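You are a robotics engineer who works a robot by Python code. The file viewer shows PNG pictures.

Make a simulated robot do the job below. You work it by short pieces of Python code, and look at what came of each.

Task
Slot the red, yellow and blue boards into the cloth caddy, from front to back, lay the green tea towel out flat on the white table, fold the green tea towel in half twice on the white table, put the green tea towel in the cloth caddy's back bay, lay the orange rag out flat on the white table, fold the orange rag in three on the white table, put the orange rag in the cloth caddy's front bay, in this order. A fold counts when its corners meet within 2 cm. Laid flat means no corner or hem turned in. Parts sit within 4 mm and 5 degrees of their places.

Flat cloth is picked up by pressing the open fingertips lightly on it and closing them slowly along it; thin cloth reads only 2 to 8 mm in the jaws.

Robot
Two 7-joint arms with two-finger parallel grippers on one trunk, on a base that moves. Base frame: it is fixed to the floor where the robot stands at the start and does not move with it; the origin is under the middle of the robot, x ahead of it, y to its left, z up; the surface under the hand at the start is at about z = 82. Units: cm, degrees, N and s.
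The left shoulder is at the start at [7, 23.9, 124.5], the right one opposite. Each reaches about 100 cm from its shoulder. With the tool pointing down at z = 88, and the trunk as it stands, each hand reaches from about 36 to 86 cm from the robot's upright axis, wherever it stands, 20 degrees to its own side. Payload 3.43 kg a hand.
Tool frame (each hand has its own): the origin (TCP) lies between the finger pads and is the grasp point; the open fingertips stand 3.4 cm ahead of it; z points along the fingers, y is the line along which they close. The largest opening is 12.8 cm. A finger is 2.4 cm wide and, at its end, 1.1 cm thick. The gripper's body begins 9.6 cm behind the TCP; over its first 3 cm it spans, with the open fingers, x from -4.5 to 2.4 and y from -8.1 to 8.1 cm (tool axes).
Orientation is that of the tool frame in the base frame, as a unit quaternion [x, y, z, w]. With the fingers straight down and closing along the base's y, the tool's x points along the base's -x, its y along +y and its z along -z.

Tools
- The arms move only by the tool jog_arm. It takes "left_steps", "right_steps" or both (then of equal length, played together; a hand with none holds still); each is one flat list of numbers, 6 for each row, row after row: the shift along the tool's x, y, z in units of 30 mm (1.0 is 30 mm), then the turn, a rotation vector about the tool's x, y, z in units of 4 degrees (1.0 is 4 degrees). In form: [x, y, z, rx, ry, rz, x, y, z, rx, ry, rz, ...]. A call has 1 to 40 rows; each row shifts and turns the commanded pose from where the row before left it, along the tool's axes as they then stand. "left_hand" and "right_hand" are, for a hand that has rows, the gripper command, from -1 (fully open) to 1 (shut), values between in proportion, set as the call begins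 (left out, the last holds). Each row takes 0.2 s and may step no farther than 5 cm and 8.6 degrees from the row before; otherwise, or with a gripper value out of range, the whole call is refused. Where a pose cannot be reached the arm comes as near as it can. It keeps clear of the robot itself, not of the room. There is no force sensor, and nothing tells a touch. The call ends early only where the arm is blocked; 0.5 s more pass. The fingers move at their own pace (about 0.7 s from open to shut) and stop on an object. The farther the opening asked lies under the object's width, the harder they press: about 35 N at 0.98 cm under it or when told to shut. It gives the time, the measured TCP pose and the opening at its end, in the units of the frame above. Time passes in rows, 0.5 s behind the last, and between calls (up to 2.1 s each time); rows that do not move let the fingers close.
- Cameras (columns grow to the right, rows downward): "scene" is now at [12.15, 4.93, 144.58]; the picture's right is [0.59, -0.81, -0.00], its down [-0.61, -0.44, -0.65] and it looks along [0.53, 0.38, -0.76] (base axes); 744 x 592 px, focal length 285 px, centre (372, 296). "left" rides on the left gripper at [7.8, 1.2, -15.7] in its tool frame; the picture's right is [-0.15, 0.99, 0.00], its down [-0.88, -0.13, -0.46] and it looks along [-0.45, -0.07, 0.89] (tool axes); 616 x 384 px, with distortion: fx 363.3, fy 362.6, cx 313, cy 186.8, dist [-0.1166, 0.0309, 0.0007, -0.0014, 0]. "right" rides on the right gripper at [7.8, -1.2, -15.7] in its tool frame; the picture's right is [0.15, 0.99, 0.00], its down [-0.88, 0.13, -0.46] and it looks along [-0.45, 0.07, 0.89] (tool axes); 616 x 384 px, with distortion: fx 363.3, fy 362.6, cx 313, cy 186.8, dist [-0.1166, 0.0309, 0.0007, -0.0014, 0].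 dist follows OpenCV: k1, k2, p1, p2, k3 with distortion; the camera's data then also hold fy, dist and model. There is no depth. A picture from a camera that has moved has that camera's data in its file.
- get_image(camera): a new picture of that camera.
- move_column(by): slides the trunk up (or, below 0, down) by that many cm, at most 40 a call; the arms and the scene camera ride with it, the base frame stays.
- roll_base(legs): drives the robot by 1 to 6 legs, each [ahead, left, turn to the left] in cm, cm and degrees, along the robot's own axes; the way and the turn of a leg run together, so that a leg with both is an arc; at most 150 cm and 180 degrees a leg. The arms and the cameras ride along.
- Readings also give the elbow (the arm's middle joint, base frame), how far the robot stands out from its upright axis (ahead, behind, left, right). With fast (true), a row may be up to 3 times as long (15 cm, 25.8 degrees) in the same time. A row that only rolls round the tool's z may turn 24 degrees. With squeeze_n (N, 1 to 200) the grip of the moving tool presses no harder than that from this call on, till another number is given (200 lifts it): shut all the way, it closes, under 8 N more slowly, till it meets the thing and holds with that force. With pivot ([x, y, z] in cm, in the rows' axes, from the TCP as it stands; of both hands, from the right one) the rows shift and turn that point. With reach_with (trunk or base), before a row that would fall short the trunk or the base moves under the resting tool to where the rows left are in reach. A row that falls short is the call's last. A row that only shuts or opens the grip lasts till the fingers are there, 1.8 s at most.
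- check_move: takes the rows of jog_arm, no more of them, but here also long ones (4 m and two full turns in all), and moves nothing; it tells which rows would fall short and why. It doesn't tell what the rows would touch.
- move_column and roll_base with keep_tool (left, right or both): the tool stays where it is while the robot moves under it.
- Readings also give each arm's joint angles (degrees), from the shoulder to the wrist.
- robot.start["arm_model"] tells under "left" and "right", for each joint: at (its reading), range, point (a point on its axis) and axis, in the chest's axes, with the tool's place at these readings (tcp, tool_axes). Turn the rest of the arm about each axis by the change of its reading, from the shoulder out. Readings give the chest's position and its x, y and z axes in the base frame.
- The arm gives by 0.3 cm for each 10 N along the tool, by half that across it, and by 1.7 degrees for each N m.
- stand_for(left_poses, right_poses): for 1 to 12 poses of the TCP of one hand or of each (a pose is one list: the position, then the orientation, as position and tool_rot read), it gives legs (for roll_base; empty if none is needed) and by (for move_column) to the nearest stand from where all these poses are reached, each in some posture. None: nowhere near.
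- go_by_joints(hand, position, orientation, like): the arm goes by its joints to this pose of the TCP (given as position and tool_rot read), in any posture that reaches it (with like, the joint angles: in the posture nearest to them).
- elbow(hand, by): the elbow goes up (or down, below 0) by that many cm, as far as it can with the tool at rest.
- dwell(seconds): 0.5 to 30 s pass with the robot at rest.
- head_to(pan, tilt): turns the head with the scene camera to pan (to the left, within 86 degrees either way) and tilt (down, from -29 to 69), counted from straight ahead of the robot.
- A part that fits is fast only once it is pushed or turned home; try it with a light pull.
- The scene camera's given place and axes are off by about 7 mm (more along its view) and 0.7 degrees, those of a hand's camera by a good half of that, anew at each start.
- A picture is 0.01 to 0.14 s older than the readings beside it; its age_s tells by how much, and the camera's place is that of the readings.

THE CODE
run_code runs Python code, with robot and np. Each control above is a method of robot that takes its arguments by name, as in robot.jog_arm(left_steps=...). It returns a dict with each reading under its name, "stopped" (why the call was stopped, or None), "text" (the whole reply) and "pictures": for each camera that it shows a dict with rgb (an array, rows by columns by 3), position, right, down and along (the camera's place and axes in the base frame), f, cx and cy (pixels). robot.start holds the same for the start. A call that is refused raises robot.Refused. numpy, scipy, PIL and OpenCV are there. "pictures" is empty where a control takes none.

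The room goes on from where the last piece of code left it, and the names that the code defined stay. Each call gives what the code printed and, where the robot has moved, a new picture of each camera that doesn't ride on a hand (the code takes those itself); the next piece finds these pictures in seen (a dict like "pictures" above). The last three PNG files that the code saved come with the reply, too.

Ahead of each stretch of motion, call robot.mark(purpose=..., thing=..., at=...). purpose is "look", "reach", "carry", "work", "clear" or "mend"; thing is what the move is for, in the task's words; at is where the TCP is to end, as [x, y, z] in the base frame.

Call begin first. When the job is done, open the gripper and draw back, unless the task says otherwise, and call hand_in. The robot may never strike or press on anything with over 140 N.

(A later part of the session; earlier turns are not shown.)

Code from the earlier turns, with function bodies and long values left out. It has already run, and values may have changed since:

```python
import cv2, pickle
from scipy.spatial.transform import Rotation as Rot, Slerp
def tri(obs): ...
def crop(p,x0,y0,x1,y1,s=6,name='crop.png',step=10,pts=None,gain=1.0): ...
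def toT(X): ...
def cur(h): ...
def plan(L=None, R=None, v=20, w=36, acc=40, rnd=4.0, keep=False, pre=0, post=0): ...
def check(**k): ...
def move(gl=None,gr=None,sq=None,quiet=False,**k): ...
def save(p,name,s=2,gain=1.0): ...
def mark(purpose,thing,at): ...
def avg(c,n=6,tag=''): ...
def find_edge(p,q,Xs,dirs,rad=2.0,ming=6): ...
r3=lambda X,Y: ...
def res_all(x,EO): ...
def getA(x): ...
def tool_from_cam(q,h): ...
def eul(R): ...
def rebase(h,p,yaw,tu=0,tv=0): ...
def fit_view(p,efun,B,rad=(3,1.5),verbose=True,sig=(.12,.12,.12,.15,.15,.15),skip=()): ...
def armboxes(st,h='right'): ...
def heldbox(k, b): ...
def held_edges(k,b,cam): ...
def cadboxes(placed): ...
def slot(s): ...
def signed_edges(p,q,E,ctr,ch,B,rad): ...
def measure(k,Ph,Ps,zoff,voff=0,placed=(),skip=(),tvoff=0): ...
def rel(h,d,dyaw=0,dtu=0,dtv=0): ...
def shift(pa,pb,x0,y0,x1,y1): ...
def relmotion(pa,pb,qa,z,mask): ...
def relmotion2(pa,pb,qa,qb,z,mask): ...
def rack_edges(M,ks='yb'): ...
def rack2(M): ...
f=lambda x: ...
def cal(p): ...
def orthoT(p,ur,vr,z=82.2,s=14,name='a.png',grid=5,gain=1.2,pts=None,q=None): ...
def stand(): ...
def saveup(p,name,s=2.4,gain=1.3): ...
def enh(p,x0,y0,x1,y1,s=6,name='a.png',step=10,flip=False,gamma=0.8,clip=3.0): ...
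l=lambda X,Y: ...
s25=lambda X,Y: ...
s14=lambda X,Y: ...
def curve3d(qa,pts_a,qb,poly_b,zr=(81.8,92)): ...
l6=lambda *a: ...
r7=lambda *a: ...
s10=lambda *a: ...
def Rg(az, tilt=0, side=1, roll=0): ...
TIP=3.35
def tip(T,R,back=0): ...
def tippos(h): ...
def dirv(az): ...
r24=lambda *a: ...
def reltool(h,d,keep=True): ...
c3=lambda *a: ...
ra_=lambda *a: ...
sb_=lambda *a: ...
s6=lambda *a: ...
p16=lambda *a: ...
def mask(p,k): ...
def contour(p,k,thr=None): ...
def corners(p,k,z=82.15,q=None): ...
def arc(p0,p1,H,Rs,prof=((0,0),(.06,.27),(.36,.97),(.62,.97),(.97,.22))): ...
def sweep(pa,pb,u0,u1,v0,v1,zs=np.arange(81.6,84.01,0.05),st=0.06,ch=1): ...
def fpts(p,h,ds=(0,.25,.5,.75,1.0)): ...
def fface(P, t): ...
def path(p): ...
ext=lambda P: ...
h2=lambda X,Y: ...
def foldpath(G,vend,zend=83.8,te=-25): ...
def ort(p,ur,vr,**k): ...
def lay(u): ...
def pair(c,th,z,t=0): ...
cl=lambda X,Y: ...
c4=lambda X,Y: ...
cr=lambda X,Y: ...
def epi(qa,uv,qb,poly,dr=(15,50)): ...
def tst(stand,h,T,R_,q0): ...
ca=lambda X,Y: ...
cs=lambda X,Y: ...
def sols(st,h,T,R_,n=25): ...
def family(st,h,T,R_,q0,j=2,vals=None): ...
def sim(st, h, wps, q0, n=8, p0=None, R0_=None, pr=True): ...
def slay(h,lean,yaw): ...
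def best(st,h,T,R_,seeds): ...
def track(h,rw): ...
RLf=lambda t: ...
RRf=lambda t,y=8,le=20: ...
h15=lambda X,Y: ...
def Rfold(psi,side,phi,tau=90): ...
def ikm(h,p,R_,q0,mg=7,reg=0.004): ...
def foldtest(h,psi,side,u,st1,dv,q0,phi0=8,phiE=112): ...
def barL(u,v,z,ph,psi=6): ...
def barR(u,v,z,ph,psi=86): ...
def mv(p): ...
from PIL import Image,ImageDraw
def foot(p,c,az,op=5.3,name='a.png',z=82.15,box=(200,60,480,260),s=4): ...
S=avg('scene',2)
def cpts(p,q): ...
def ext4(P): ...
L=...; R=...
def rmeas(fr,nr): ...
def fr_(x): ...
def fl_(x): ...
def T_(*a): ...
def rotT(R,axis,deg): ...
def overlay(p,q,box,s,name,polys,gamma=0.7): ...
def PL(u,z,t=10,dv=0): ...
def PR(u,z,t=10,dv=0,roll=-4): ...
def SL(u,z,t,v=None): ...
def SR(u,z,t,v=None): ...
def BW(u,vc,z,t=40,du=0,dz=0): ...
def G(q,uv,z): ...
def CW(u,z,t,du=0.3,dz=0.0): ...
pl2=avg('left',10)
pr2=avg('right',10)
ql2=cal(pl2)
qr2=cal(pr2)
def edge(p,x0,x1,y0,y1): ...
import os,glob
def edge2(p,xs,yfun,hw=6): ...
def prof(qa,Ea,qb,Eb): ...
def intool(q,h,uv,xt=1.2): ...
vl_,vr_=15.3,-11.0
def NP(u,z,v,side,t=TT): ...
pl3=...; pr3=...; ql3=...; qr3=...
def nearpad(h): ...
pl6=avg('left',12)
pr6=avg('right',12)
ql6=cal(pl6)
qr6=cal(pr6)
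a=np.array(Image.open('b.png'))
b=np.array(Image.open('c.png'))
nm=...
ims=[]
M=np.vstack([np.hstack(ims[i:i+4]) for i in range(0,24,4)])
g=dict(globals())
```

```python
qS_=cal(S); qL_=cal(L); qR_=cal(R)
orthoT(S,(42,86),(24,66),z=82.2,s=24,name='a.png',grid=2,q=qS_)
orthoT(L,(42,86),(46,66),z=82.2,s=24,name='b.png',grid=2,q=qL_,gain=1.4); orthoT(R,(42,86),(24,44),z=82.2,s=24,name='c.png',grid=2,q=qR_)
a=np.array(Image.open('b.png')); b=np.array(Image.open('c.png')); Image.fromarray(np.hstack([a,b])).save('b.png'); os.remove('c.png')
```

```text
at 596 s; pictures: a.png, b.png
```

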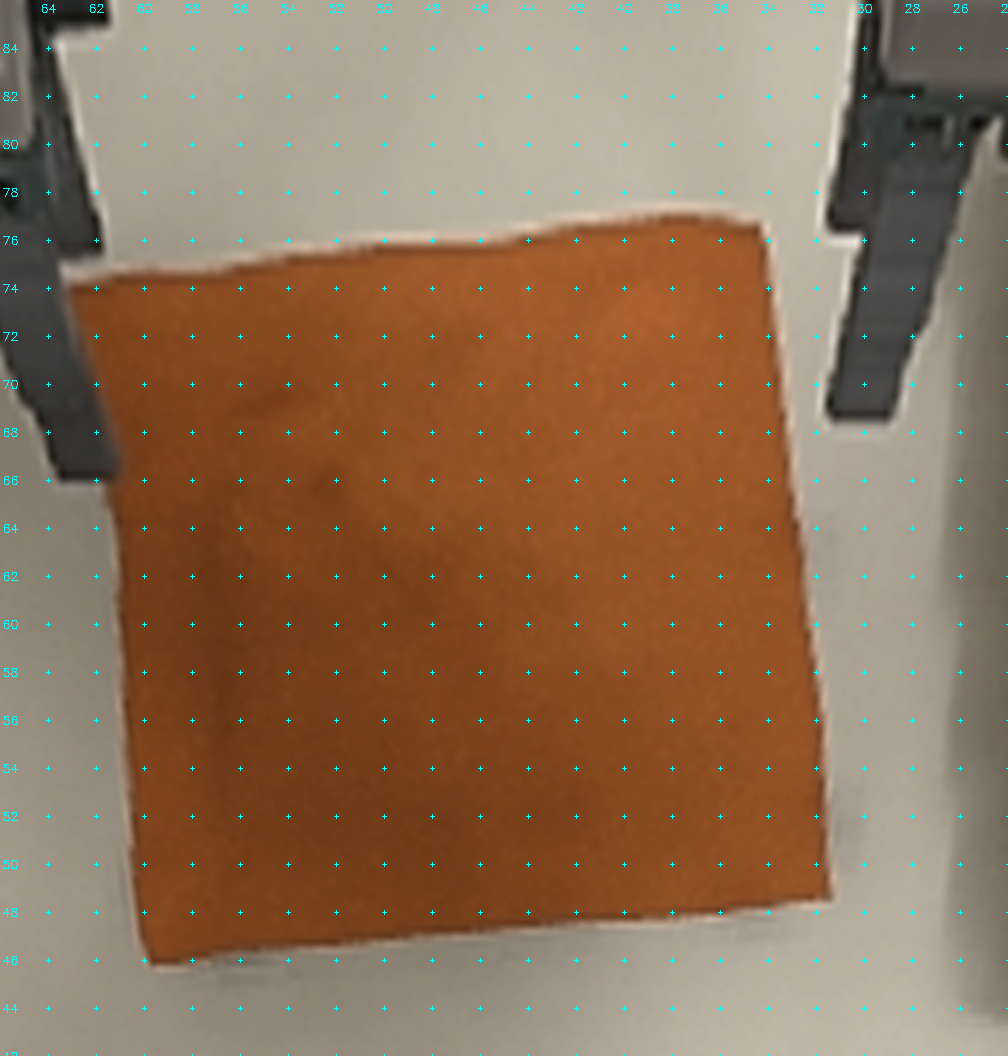

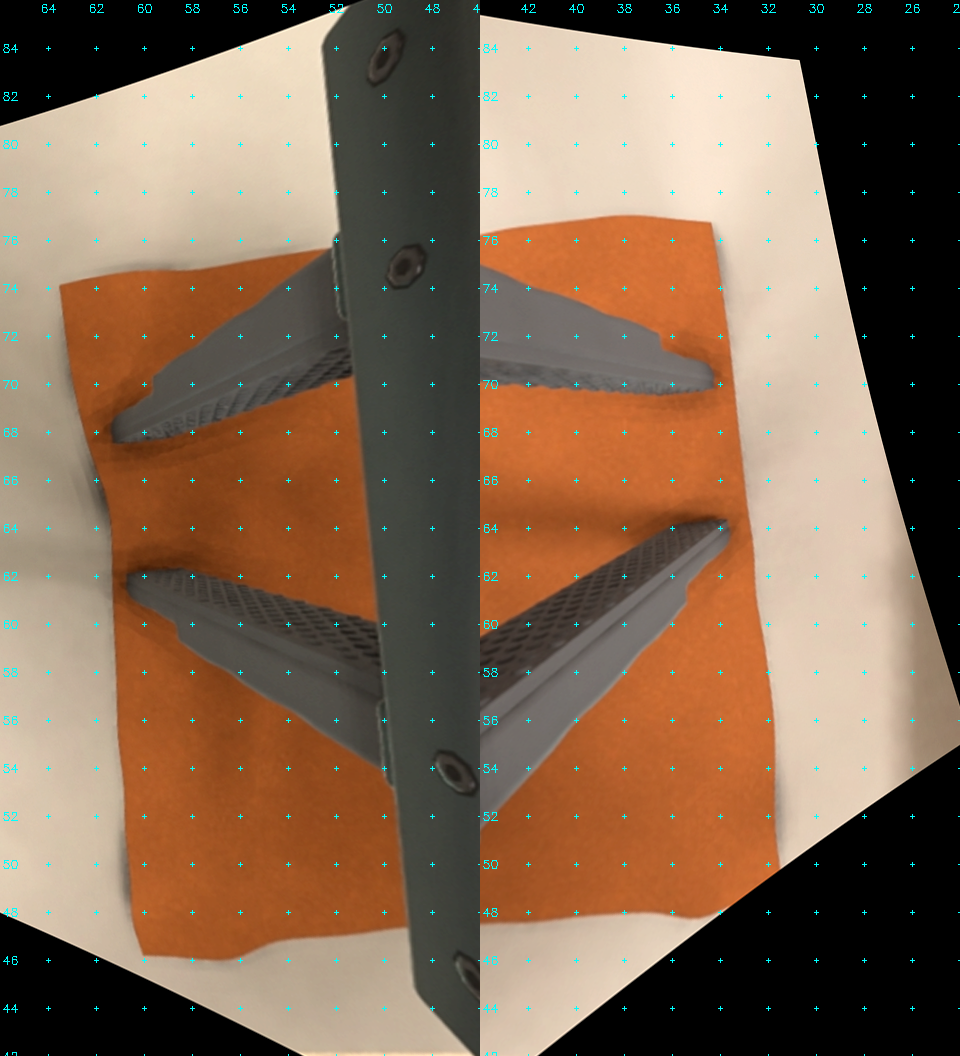

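```python
crop(pr2,395,90,530,280,s=5,name='a.png',gain=1.4); crop(pl2,120,85,255,285,s=5,name='b.png',gain=1.7)
a=np.array(Image.open('a.png')); b=np.array(Image.open('b.png')); Image.fromarray(np.hstack([a,b[:a.shape[0]]])).save('a.png'); os.remove('b.png')
def NQ(u,z,v,side,t,w):
    # u: near pad edge; z: lowest (outer) edge of the near fingertip
    e=np.array([np.cos(np.radians(t)),0,np.sin(np.radians(t))])
    return tip(np.array([u,v,z+1.1*e[2]])+e*w/2,Rg(0,t,side))
vl_,vr_=13.0,-8.7
WL=[NQ(58.0,88.3,14.8,1,13,9.5),NQ(47.5,88.3,vl_,1,6.5,7),NQ(47.25,84.3,vl_,1,6.5,7)]
WR=[NQ(58.0,88.3,-10.5,-1,13,9.5),NQ(47.5,88.3,vr_,-1,6.5,7),NQ(47.2,84.3,vr_,-1,6.5,7)]
c=check(L=WL+[NQ(47.25,82.7,vl_,1,6.5,7),NQ(51,82.7,vl_,1,6.5,7)],R=WR+[NQ(47.2,82.7,vr_,-1,6.5,7),NQ(51,82.7,vr_,-1,6.5,7)],v=10,rnd=1.5)
print('R red top',[G(qr2,uv,85.9) for uv in [(487,105),(447,183),(411,254)]],'L',[G(ql2,uv,85.9) for uv in [(152,101),(195,185),(233,260)]])
print('near crease R',[G(qr6,uv,83.1) for uv in [(611,178),(598,203),(584,229)]],'L',[G(ql6,uv,83.2) for uv in [(35,175.5),(50,203),(65,229)]])
```

```text
13 rows: every row is in reach
R red top [array([ 45.08, -15.89,  85.9 ]), array([44.95, -9.44, 85.9 ]), array([44.61, -0.7 , 85.9 ])] L [array([45.18, 20.48, 85.9 ]), array([45.23, 13.28, 85.9 ]), array([45.14,  3.44, 85.9 ])]
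near crease R [array([ 47.61, -12.52,  83.1 ]), array([ 47.57, -10.87,  83.1 ]), array([47.53, -9.03, 83.1 ])] L [array([47.67, 16.86, 83.2 ]), array([47.71, 14.95, 83.2 ]), array([47.78, 12.99, 83.2 ])]
at 596 s; pictures: scene, a.png
```

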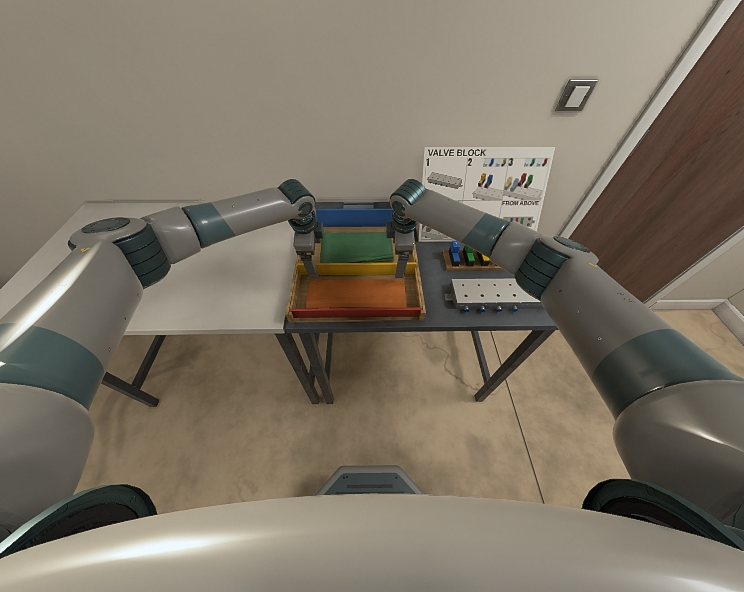

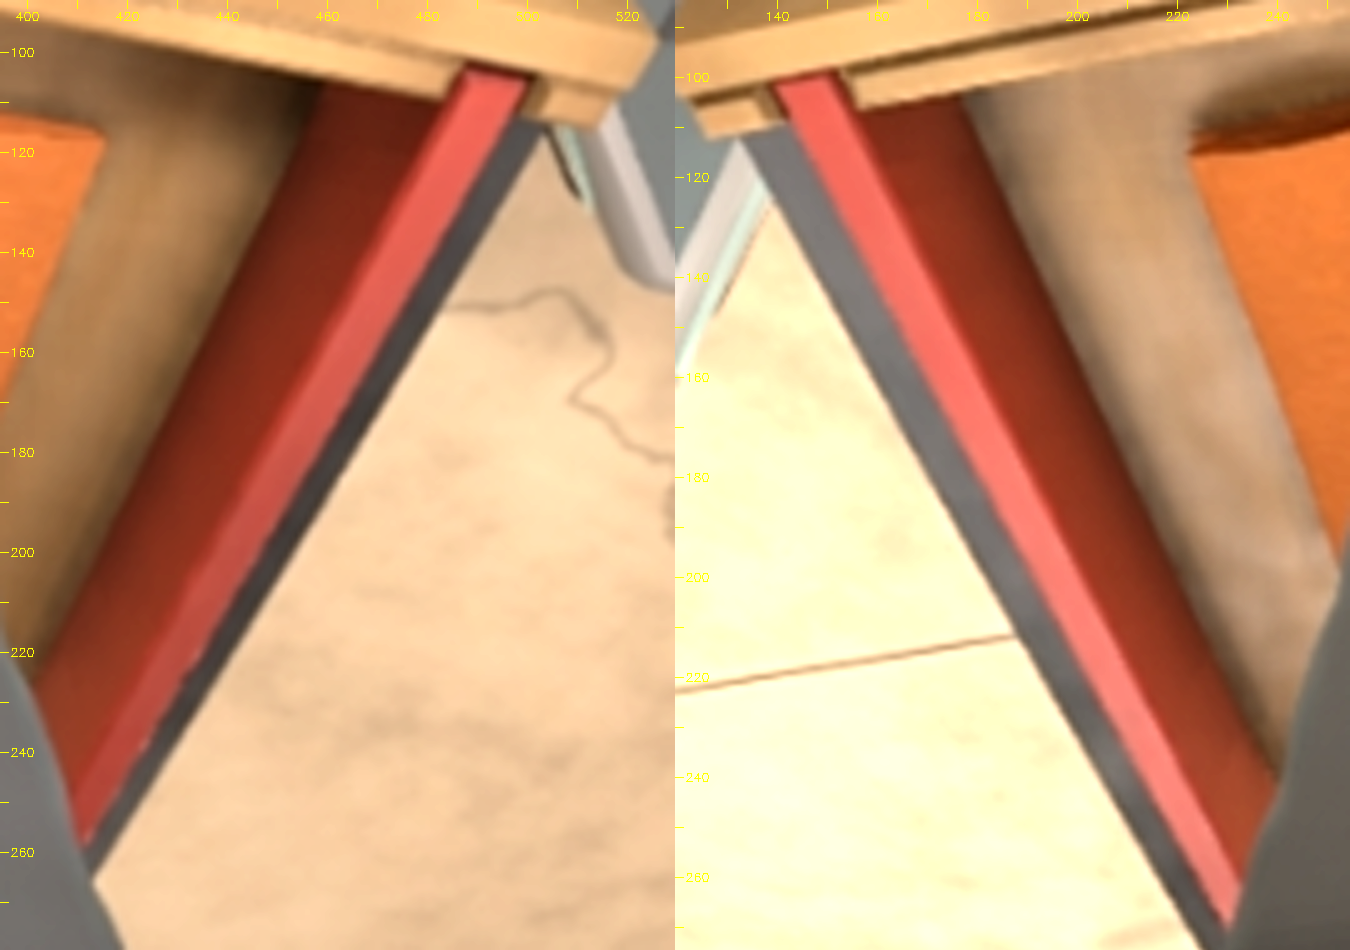

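```python
WL=[NQ(58.0,88.3,14.8,1,13,9.5),NQ(47.4,88.3,vl_,1,6.5,7),NQ(47.25,84.0,vl_,1,6.5,7)]
WR=[NQ(58.0,88.3,-10.5,-1,13,9.5),NQ(47.4,88.3,vr_,-1,6.5,7),NQ(47.2,84.0,vr_,-1,6.5,7)]
# keep the far fingers beyond the yellow board until they are above it
move_kw=dict(L=WL,R=WR,v=8,rnd=1.2)
rows,_=plan(**move_kw); print(len(rows['left'])//6)
P=cur('right'); X=np.array(rows['right']).reshape(-1,6); p_,R_=P[0].copy(),P[1].copy()
for i,x in enumerate(X):
    p_=p_+R_@x[:3]*3; R_=R_@Rot.from_rotvec(np.radians(x[3:]*4)).as_matrix()
    tp=[toT(p_+R_@np.array([0,s*3.5,TIP])) for s in(-1,1)]; tp.sort(key=lambda a:a[0])
    print(i,tp[0].round(1),tp[1].round(1))
```

```text
13
0 [ 60.3 -10.8  86.4] [ 67.1 -10.8  88.1]
1 [ 59.7 -10.6  87.8] [ 66.5 -10.6  89.4]
2 [ 58.5 -10.4  88.8] [ 65.3 -10.4  90.3]
3 [ 56.9 -10.1  88.7] [ 63.7 -10.1  90.2]
4 [55.3 -9.9 88.7] [62.2 -9.9 90. ]
5 [53.7 -9.7 88.6] [60.6 -9.7 89.8]
6 [52.1 -9.4 88.6] [59.  -9.4 89.7]
7 [50.5 -9.2 88.5] [57.4 -9.2 89.5]
8 [48.9 -8.9 88.5] [55.9 -8.9 89.4]
9 [47.5 -8.7 87.9] [54.5 -8.7 88.7]
10 [47.3 -8.7 86.4] [54.3 -8.7 87.2]
11 [47.2 -8.7 84.9] [54.2 -8.7 85.7]
12 [47.2 -8.7 84.1] [54.2 -8.7 84.9]
at 596 s; pictures: none, as the robot has not moved
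```

```python
mark('mend','orange rag',WR[-1][0])
move(L=[NQ(57.0,88.4,14.9,1,13.5,11.5)],R=[NQ(57.0,88.4,-10.5,-1,13.5,11.5)],v=10,quiet=True)
move(L=WL[1:],R=WR[1:],gl=7,gr=7,v=9,rnd=1.2)
print(nearpad('left'),nearpad('right'))
pl7=avg('left',8); pr7=avg('right',8); ql7=cal(pl7); qr7=cal(pr7)
save(pl7,'l.png',2,1.2); save(pr7,'r.png',2,1.1)
```

```text
left T [50.37 13.2  87.79] yaw,tu,tv [-89.54  -0.02  -6.34] grip 6.99 q [69.8, 30.3, -90.1, 92.5, 65.9, -77.9, -24.3] elb [ 29.9   41.37 117.96]
right T [50.36 -8.46 87.76] yaw,tu,tv [89.82 -0.24 -6.49] grip 6.98 q [61.4, 20.7, -76.9, 88.3, 57.1, -88.3, -26.0] elb [ 29.84 -37.28 112.29]
t 600.4 base T [-13.74  -0.69] -0.5 chest [-13.05  -0.86 131.33] stopped None
[47.27 13.17 84.07] [47.27 -8.46 84.04]
at 600 s; pictures: scene, l.png, r.png
```

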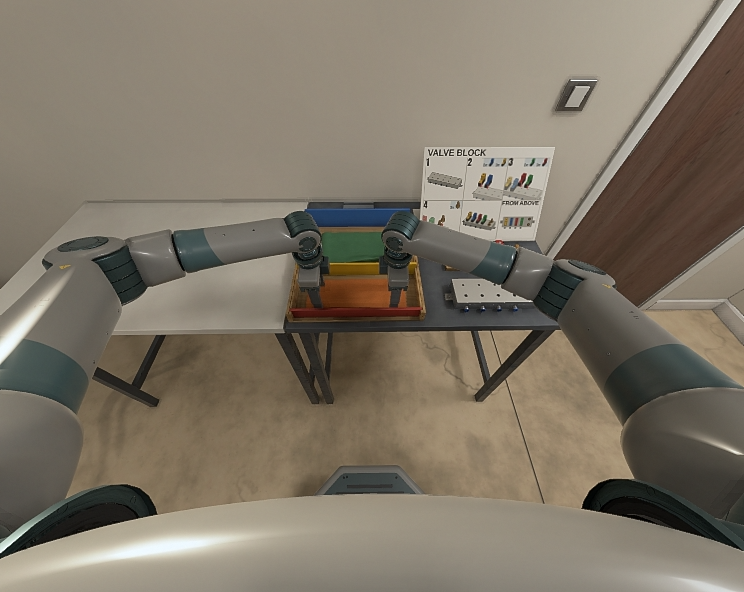

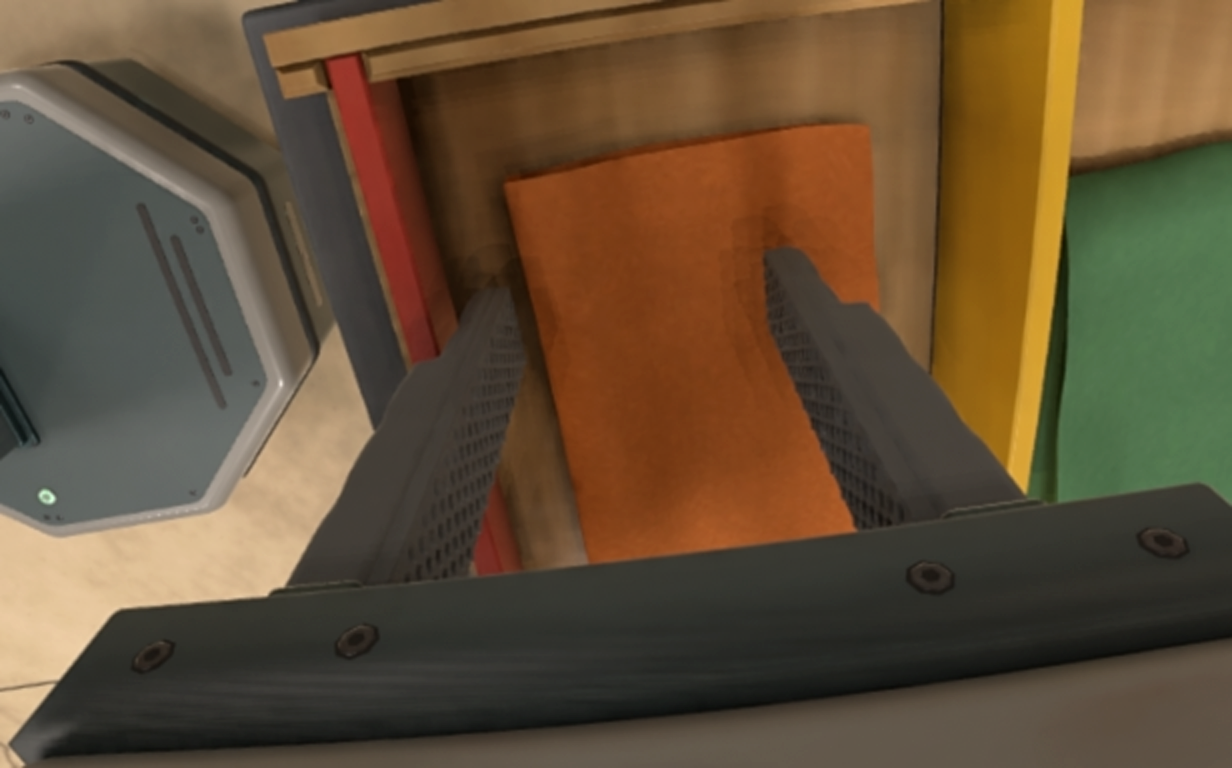

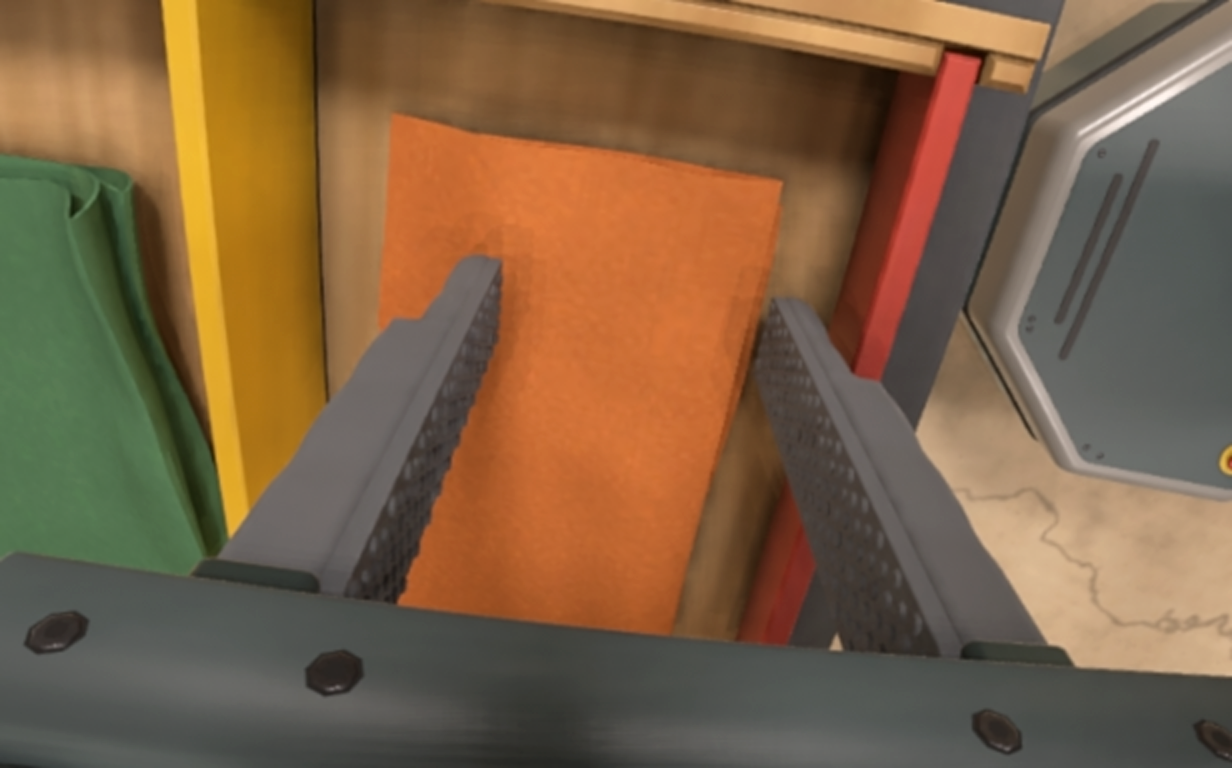

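```python
enh(pr7,330,75,420,260,s=6,name='c.png',gamma=1.0)
print('R edge',[G(qr7,uv,83.0) for uv in [(391,91),(381,145),(372,185),(353,240),(338,310)]],'hem',[G(qr7,uv,83.0) for uv in [(196.5,57),(189,160)]],'board foot',G(qr7,(159,100),82.75))
print('L edge',[G(ql7,uv,83.1) for uv in [(252,92),(263,140),(272,180),(293,275)]],'hem',[G(ql7,uv,83.0) for uv in [(433.5,63),(439.5,152)]],'board foot',G(ql7,(468,100),82.75))
mark('mend','orange rag',NQ(49.3,82.68,vr_,-1,6.5,7)[0])
move(L=[NQ(47.25,82.72,vl_,1,6.0,7)],R=[NQ(47.1,82.68,vr_,-1,6.0,7)],v=3,keep=True)
print(nearpad('left'),nearpad('right'))
pl8=avg('left',6); pr8=avg('right',6)
crop(pr8,180,40,460,260,s=4,name='a.png',gain=1.2); crop(pl8,190,40,470,260,s=4,name='b.png',gain=1.5)
```

```text
R edge [array([ 47.45, -12.4 ,  83.  ]), array([47.32, -9.38, 83.  ]), array([47.29, -6.86, 83.  ]), array([47.63, -2.82, 83.  ]), array([47.49,  3.42, 83.  ])] hem [array([ 57.98, -12.54,  83.  ]), array([58.41, -6.36, 83.  ])] board foot [60.36 -9.74 82.75]
L edge [array([47.6 , 16.94, 83.1 ]), array([47.64, 14.1 , 83.1 ]), array([47.67, 11.47, 83.1 ]), array([47.69,  3.86, 83.1 ])] hem [array([58.04, 16.95, 83.  ]), array([58.42, 11.33, 83.  ])] board foot [60.38 14.36 82.75]
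left T [50.21 12.93 86.71] yaw,tu,tv [-89.71   0.09  -5.78] grip 6.98 q [69.5, 29.6, -91.2, 90.9, 66.2, -76.6, -24.8] elb [ 30.25  40.82 117.47]
right T [50.26 -8.55 86.63] yaw,tu,tv [89.81 -0.06 -6.34] grip 6.98 q [60.6, 20.4, -77.1, 87.1, 56.8, -87.2, -26.7] elb [ 29.19 -37.23 111.61]
t 601.6 base T [-13.74  -0.69] -0.5 chest [-13.09  -0.93 131.27] stopped None
[47.07 12.91 83.03] [47.16 -8.54 82.91]
at 602 s; pictures: scene, c.png, a.png, b.png
```

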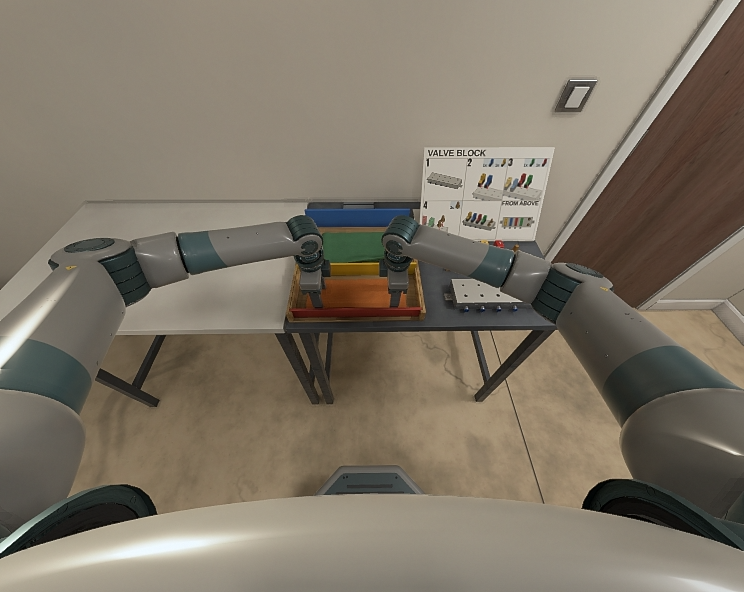

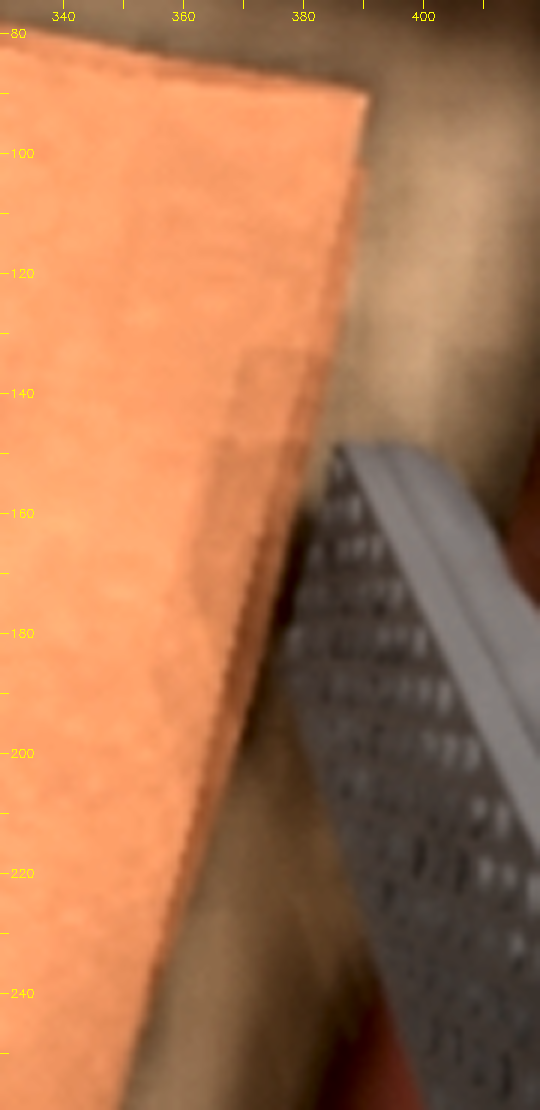

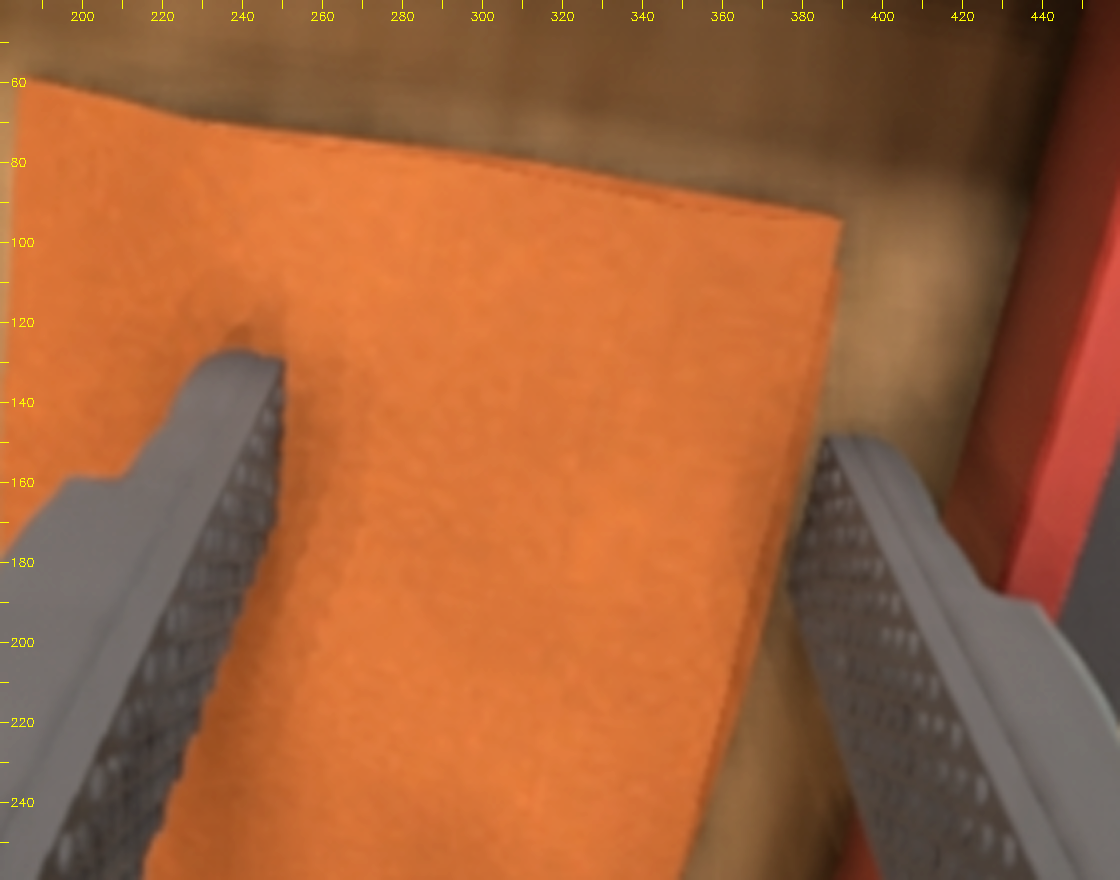

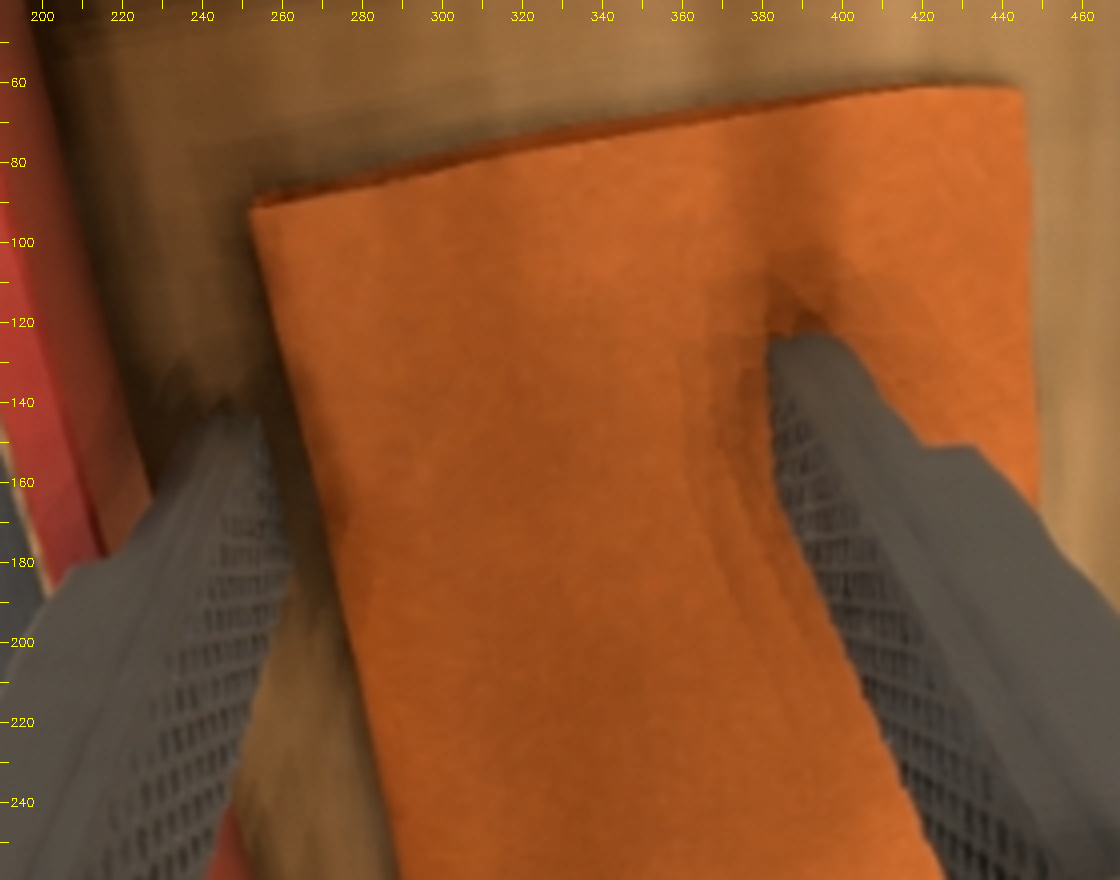

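```python
zl,zr=82.83,82.76
mark('mend','orange rag',NQ(49.9,zr,vr_,-1,6.5,7)[0])
move(L=[NQ(47.6,zl,vl_,1,6.0,7),NQ(50.1,zl,vl_,1,6.5,7)],R=[NQ(47.4,zr,vr_,-1,6.0,7),NQ(49.9,zr,vr_,-1,6.5,7)],v=2,rnd=0.1,keep=True)
print(nearpad('left'),nearpad('right'))
pl9=avg('left',8); pr9=avg('right',8); ql9=cal(pl9); qr9=cal(pr9)
crop(pr9,150,30,450,260,s=4,name='a.png',gain=1.2); crop(pl9,200,30,500,260,s=4,name='b.png',gain=1.5)
```

```text
left T [53.01 12.91 86.76] yaw,tu,tv [-89.71  -0.01  -6.02] grip 6.99 q [69.9, 27.7, -90.4, 85.1, 67.2, -75.8, -28.8] elb [ 30.88  39.49 117.95]
right T [52.81 -8.47 86.76] yaw,tu,tv [90.05 -0.08 -5.77] grip 7.07 q [61.7, 18.6, -76.6, 80.9, 57.9, -86.1, -30.9] elb [ 30.07 -35.59 112.45]
t 603.7 base T [-13.74  -0.68] -0.5 chest [-13.11  -0.92 131.25] stopped None
[49.89 12.89 83.06] [49.63 -8.48 83.07]
at 604 s; pictures: scene, a.png, b.png
```

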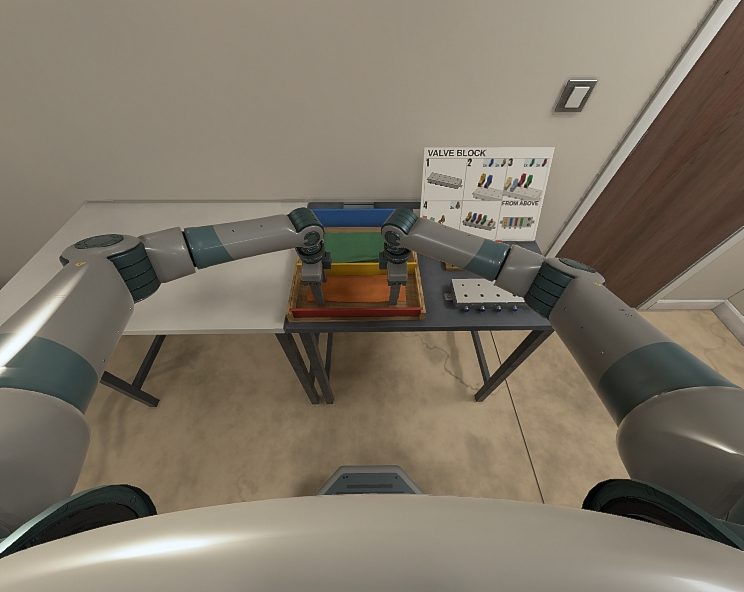

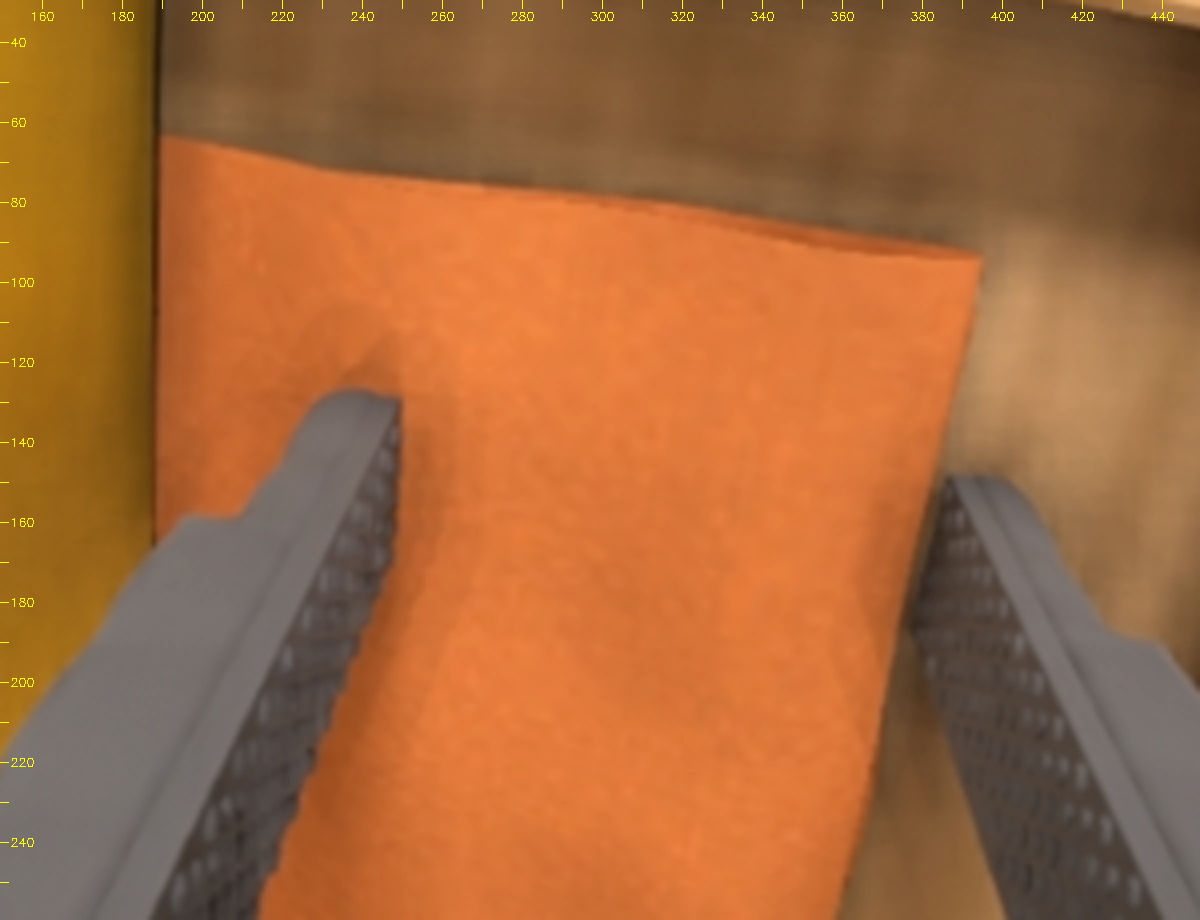

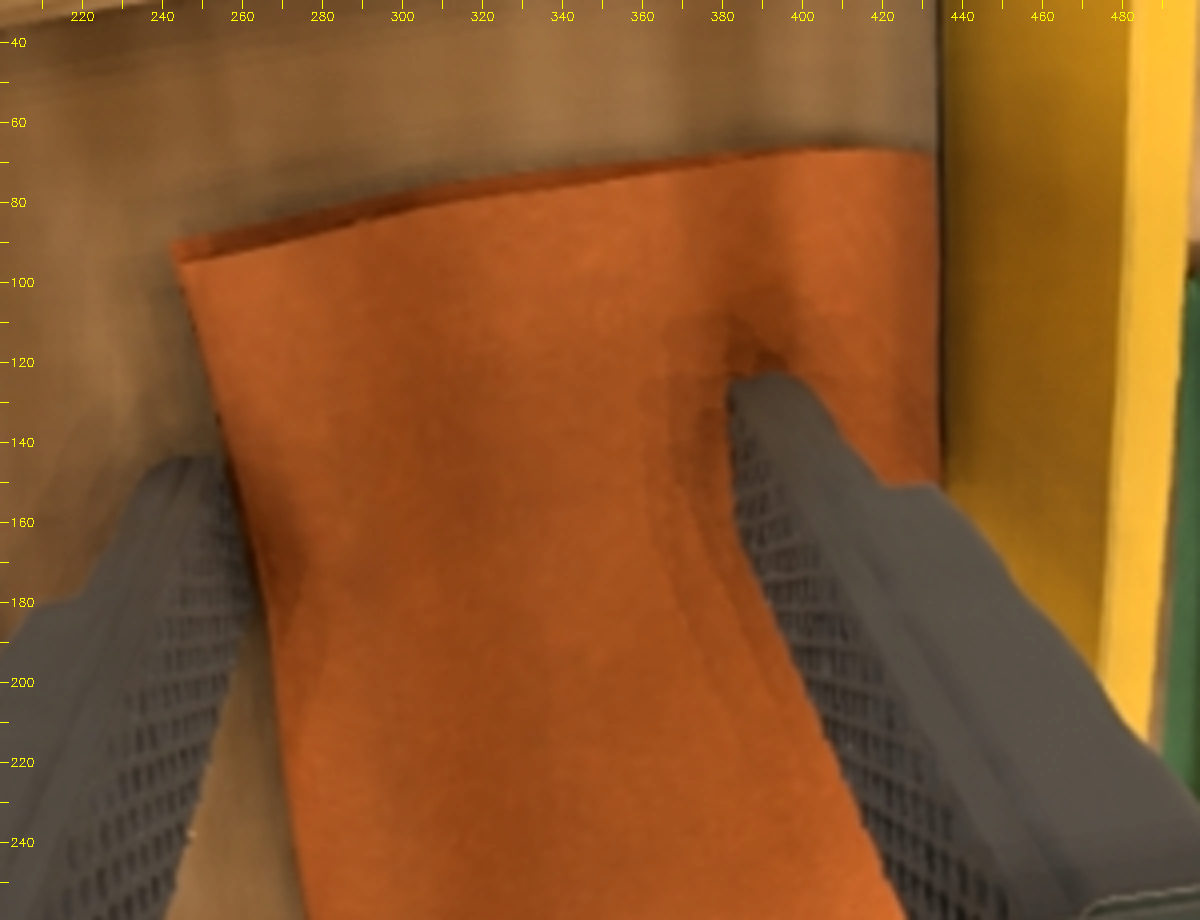

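```python
print('R',G(qr9,(395,93.5),83.1),G(qr9,(189.5,63),83.0),'L',G(ql9,(244.5,95),83.3),G(ql9,(242,89.5),83.0),G(ql9,(433,68),83.0))
mark('mend','orange rag',NQ(50.7,zr,vr_,-1,6.5,7)[0])
move(L=[NQ(50.85,zl,vl_,1,6.8,7)],R=[NQ(50.75,zr,vr_,-1,7.0,7)],v=1.5,keep=True)
print(nearpad('left'),nearpad('right'))
pl10=avg('left',8); pr10=avg('right',8); ql10=cal(pl10); qr10=cal(pr10)
crop(pr10,150,30,450,260,s=4,name='a.png',gain=1.2); crop(pl10,200,30,500,260,s=4,name='b.png',gain=1.5)
ps=avg('scene',6); crop(ps,280,240,440,325,s=8,name='c.png',gain=1.3)
```

```text
R [ 49.78 -12.58  83.1 ] [ 60.29 -12.41  83.  ] L [49.92 16.89 83.3 ] [49.82 17.14 83.  ] [60.18 16.67 83.  ]
left T [53.79 13.05 86.71] yaw,tu,tv [-89.62   0.05  -6.43] grip 7.0 q [70.0, 27.3, -90.3, 83.8, 67.3, -75.5, -29.7] elb [ 30.44  39.65 118.04]
right T [53.54 -8.64 86.72] yaw,tu,tv [89.81 -0.   -6.59] grip 7.05 q [62.0, 18.3, -76.5, 79.8, 57.5, -85.4, -31.6] elb [ 30.28 -35.51 112.46]
t 604.9 base T [-13.74  -0.68] -0.5 chest [-13.1   -0.91 131.25] stopped None
[50.69 13.03 82.99] [50.42 -8.63 82.99]
at 605 s; pictures: scene, a.png, b.png, c.png
```

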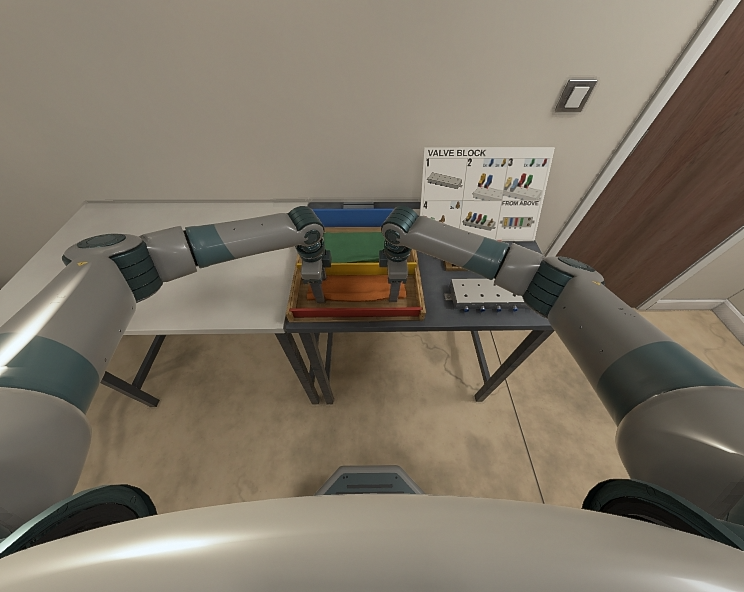

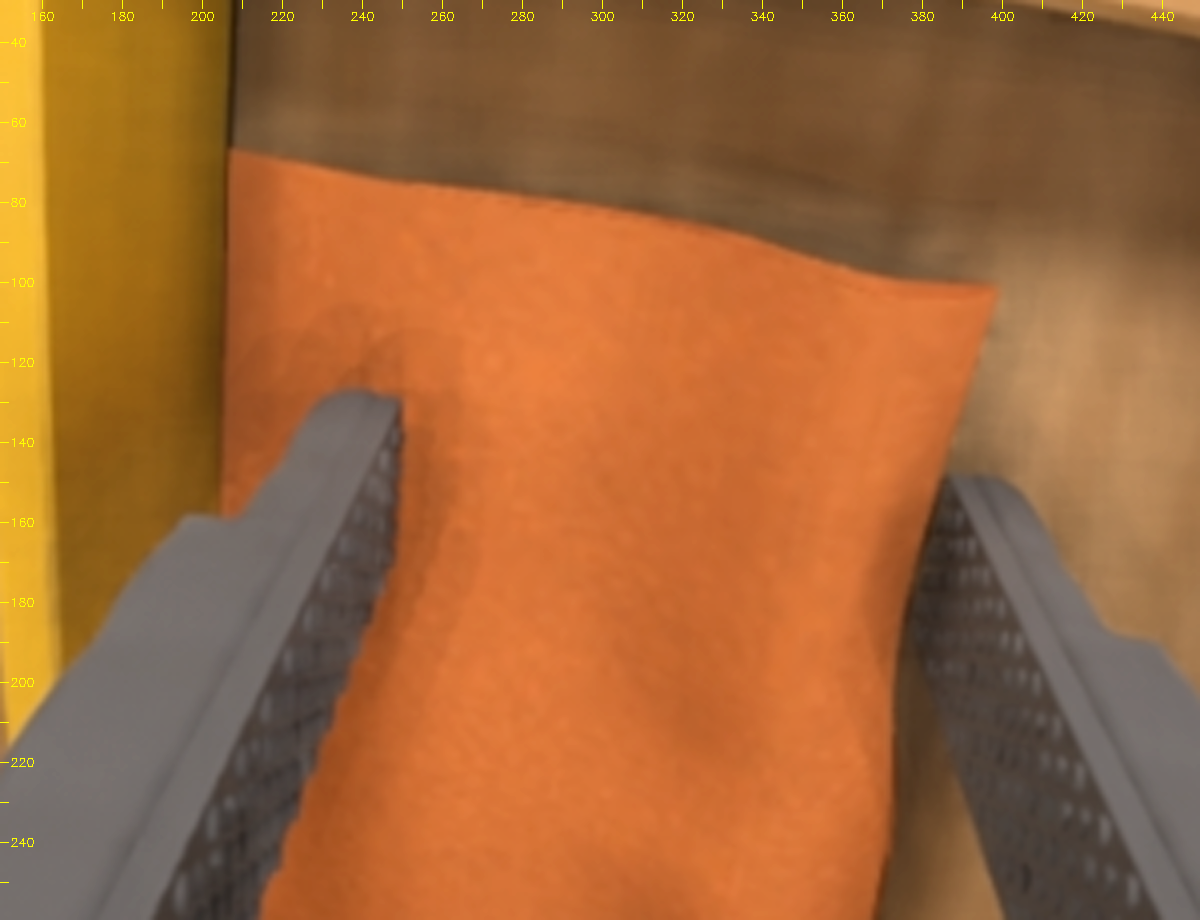

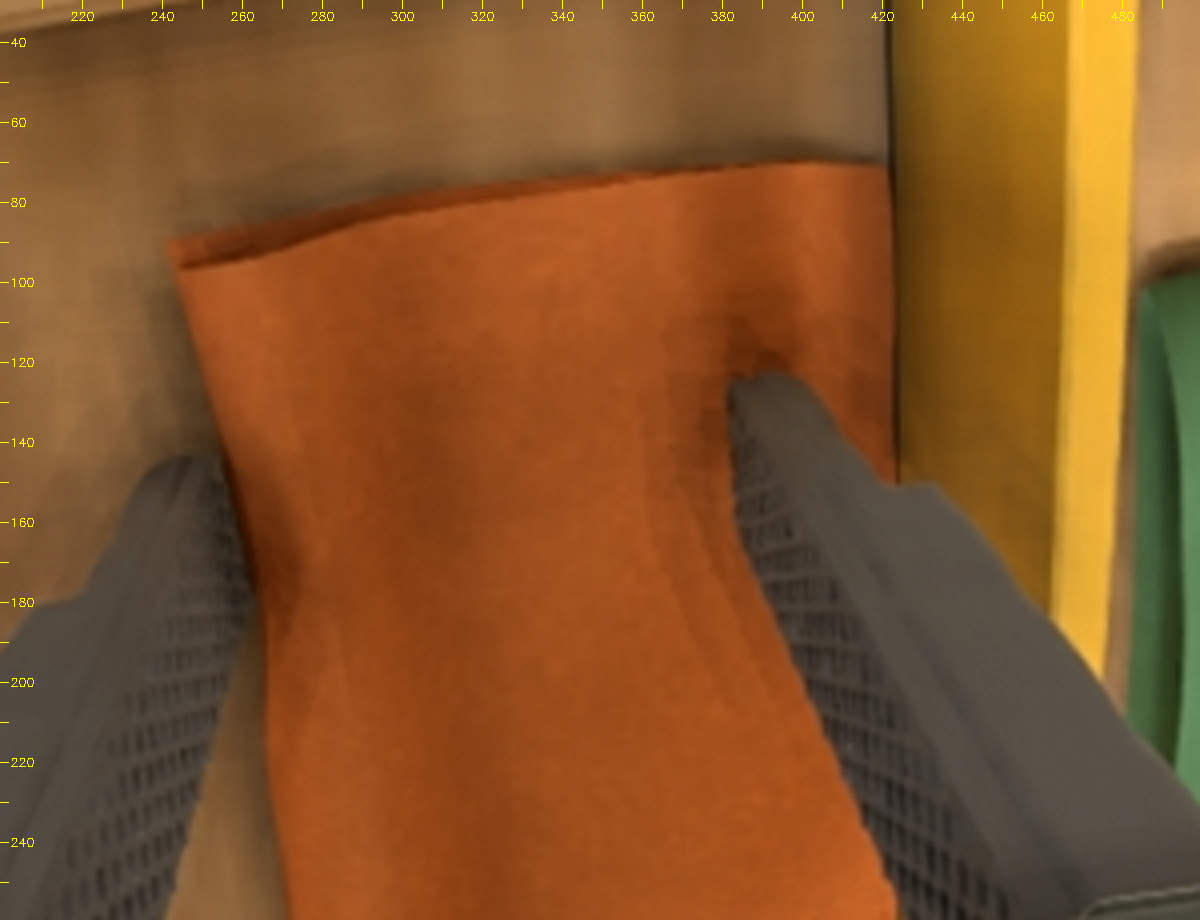

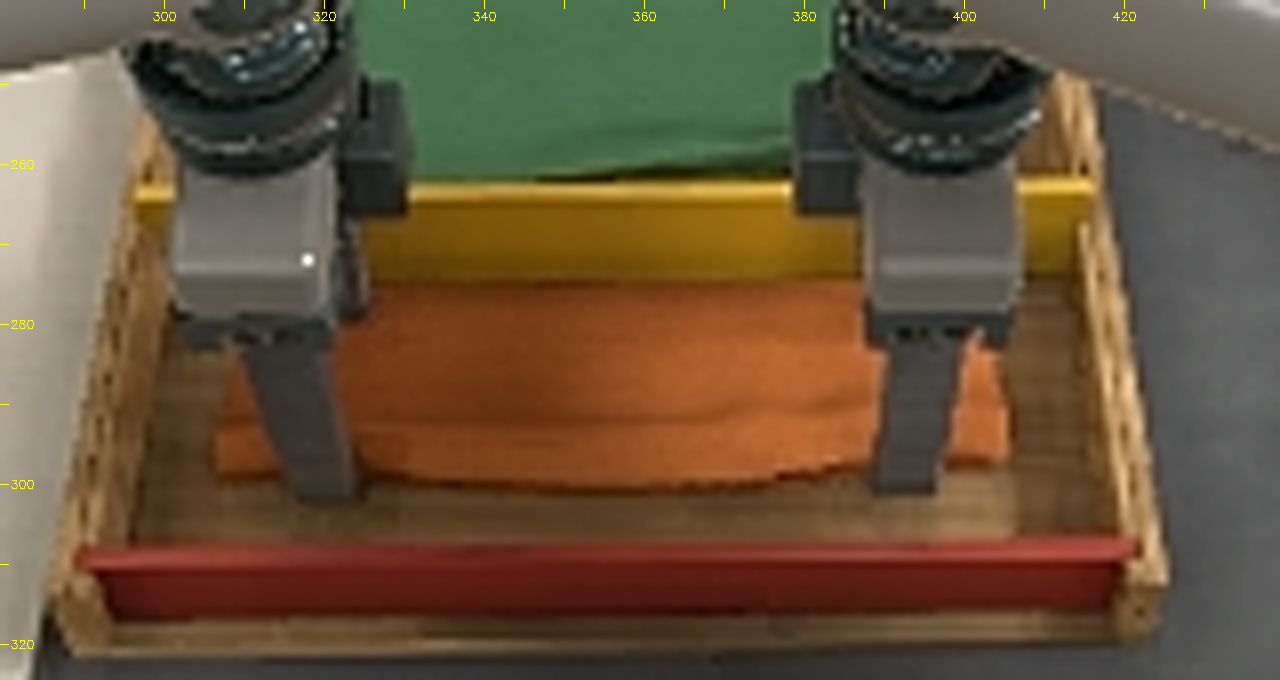

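```python
pl10=avg('left',16); pr10=avg('right',16); ql10=cal(pl10); qr10=cal(pr10)
enh(pr10,195,55,410,125,s=7,name='a.png',gamma=1.2); enh(pr9,180,52,405,120,s=7,name='c.png',gamma=1.2)
a=np.array(Image.open('a.png')); b=np.array(Image.open('c.png')); w=min(a.shape[1],b.shape[1]); Image.fromarray(np.vstack([b[:,-w:],a[:,:w]])).save('a.png')
enh(pl10,230,55,440,120,s=7,name='b.png',gamma=0.8); enh(pl9,230,55,440,120,s=7,name='c.png',gamma=0.8)
a=np.array(Image.open('b.png')); b=np.array(Image.open('c.png')); Image.fromarray(np.vstack([b,a])).save('b.png'); os.remove('c.png')
qs=cal(ps)
for nm,a,b in [('R near end',(qr10,(398.5,101.5)),(qs,(405.5,297))),('L near end',(ql10,(241.5,89.5)),(qs,(306.5,298.5)))]:
    P,r=tri([a,b]); print(nm,toT(P).round(2),r)
print(G(qr10,(398.5,101.5),83.1),G(ql10,(241.5,89.5),83.0))
```

```text
R near end [ 50.47 -12.51  83.88] [0.06, 0.06]
L near end [50.69 17.14 83.27] [0.09, 0.09]
[ 50.37 -12.3   83.1 ] [50.61 17.17 83.  ]
at 605 s; pictures: a.png, b.png
```

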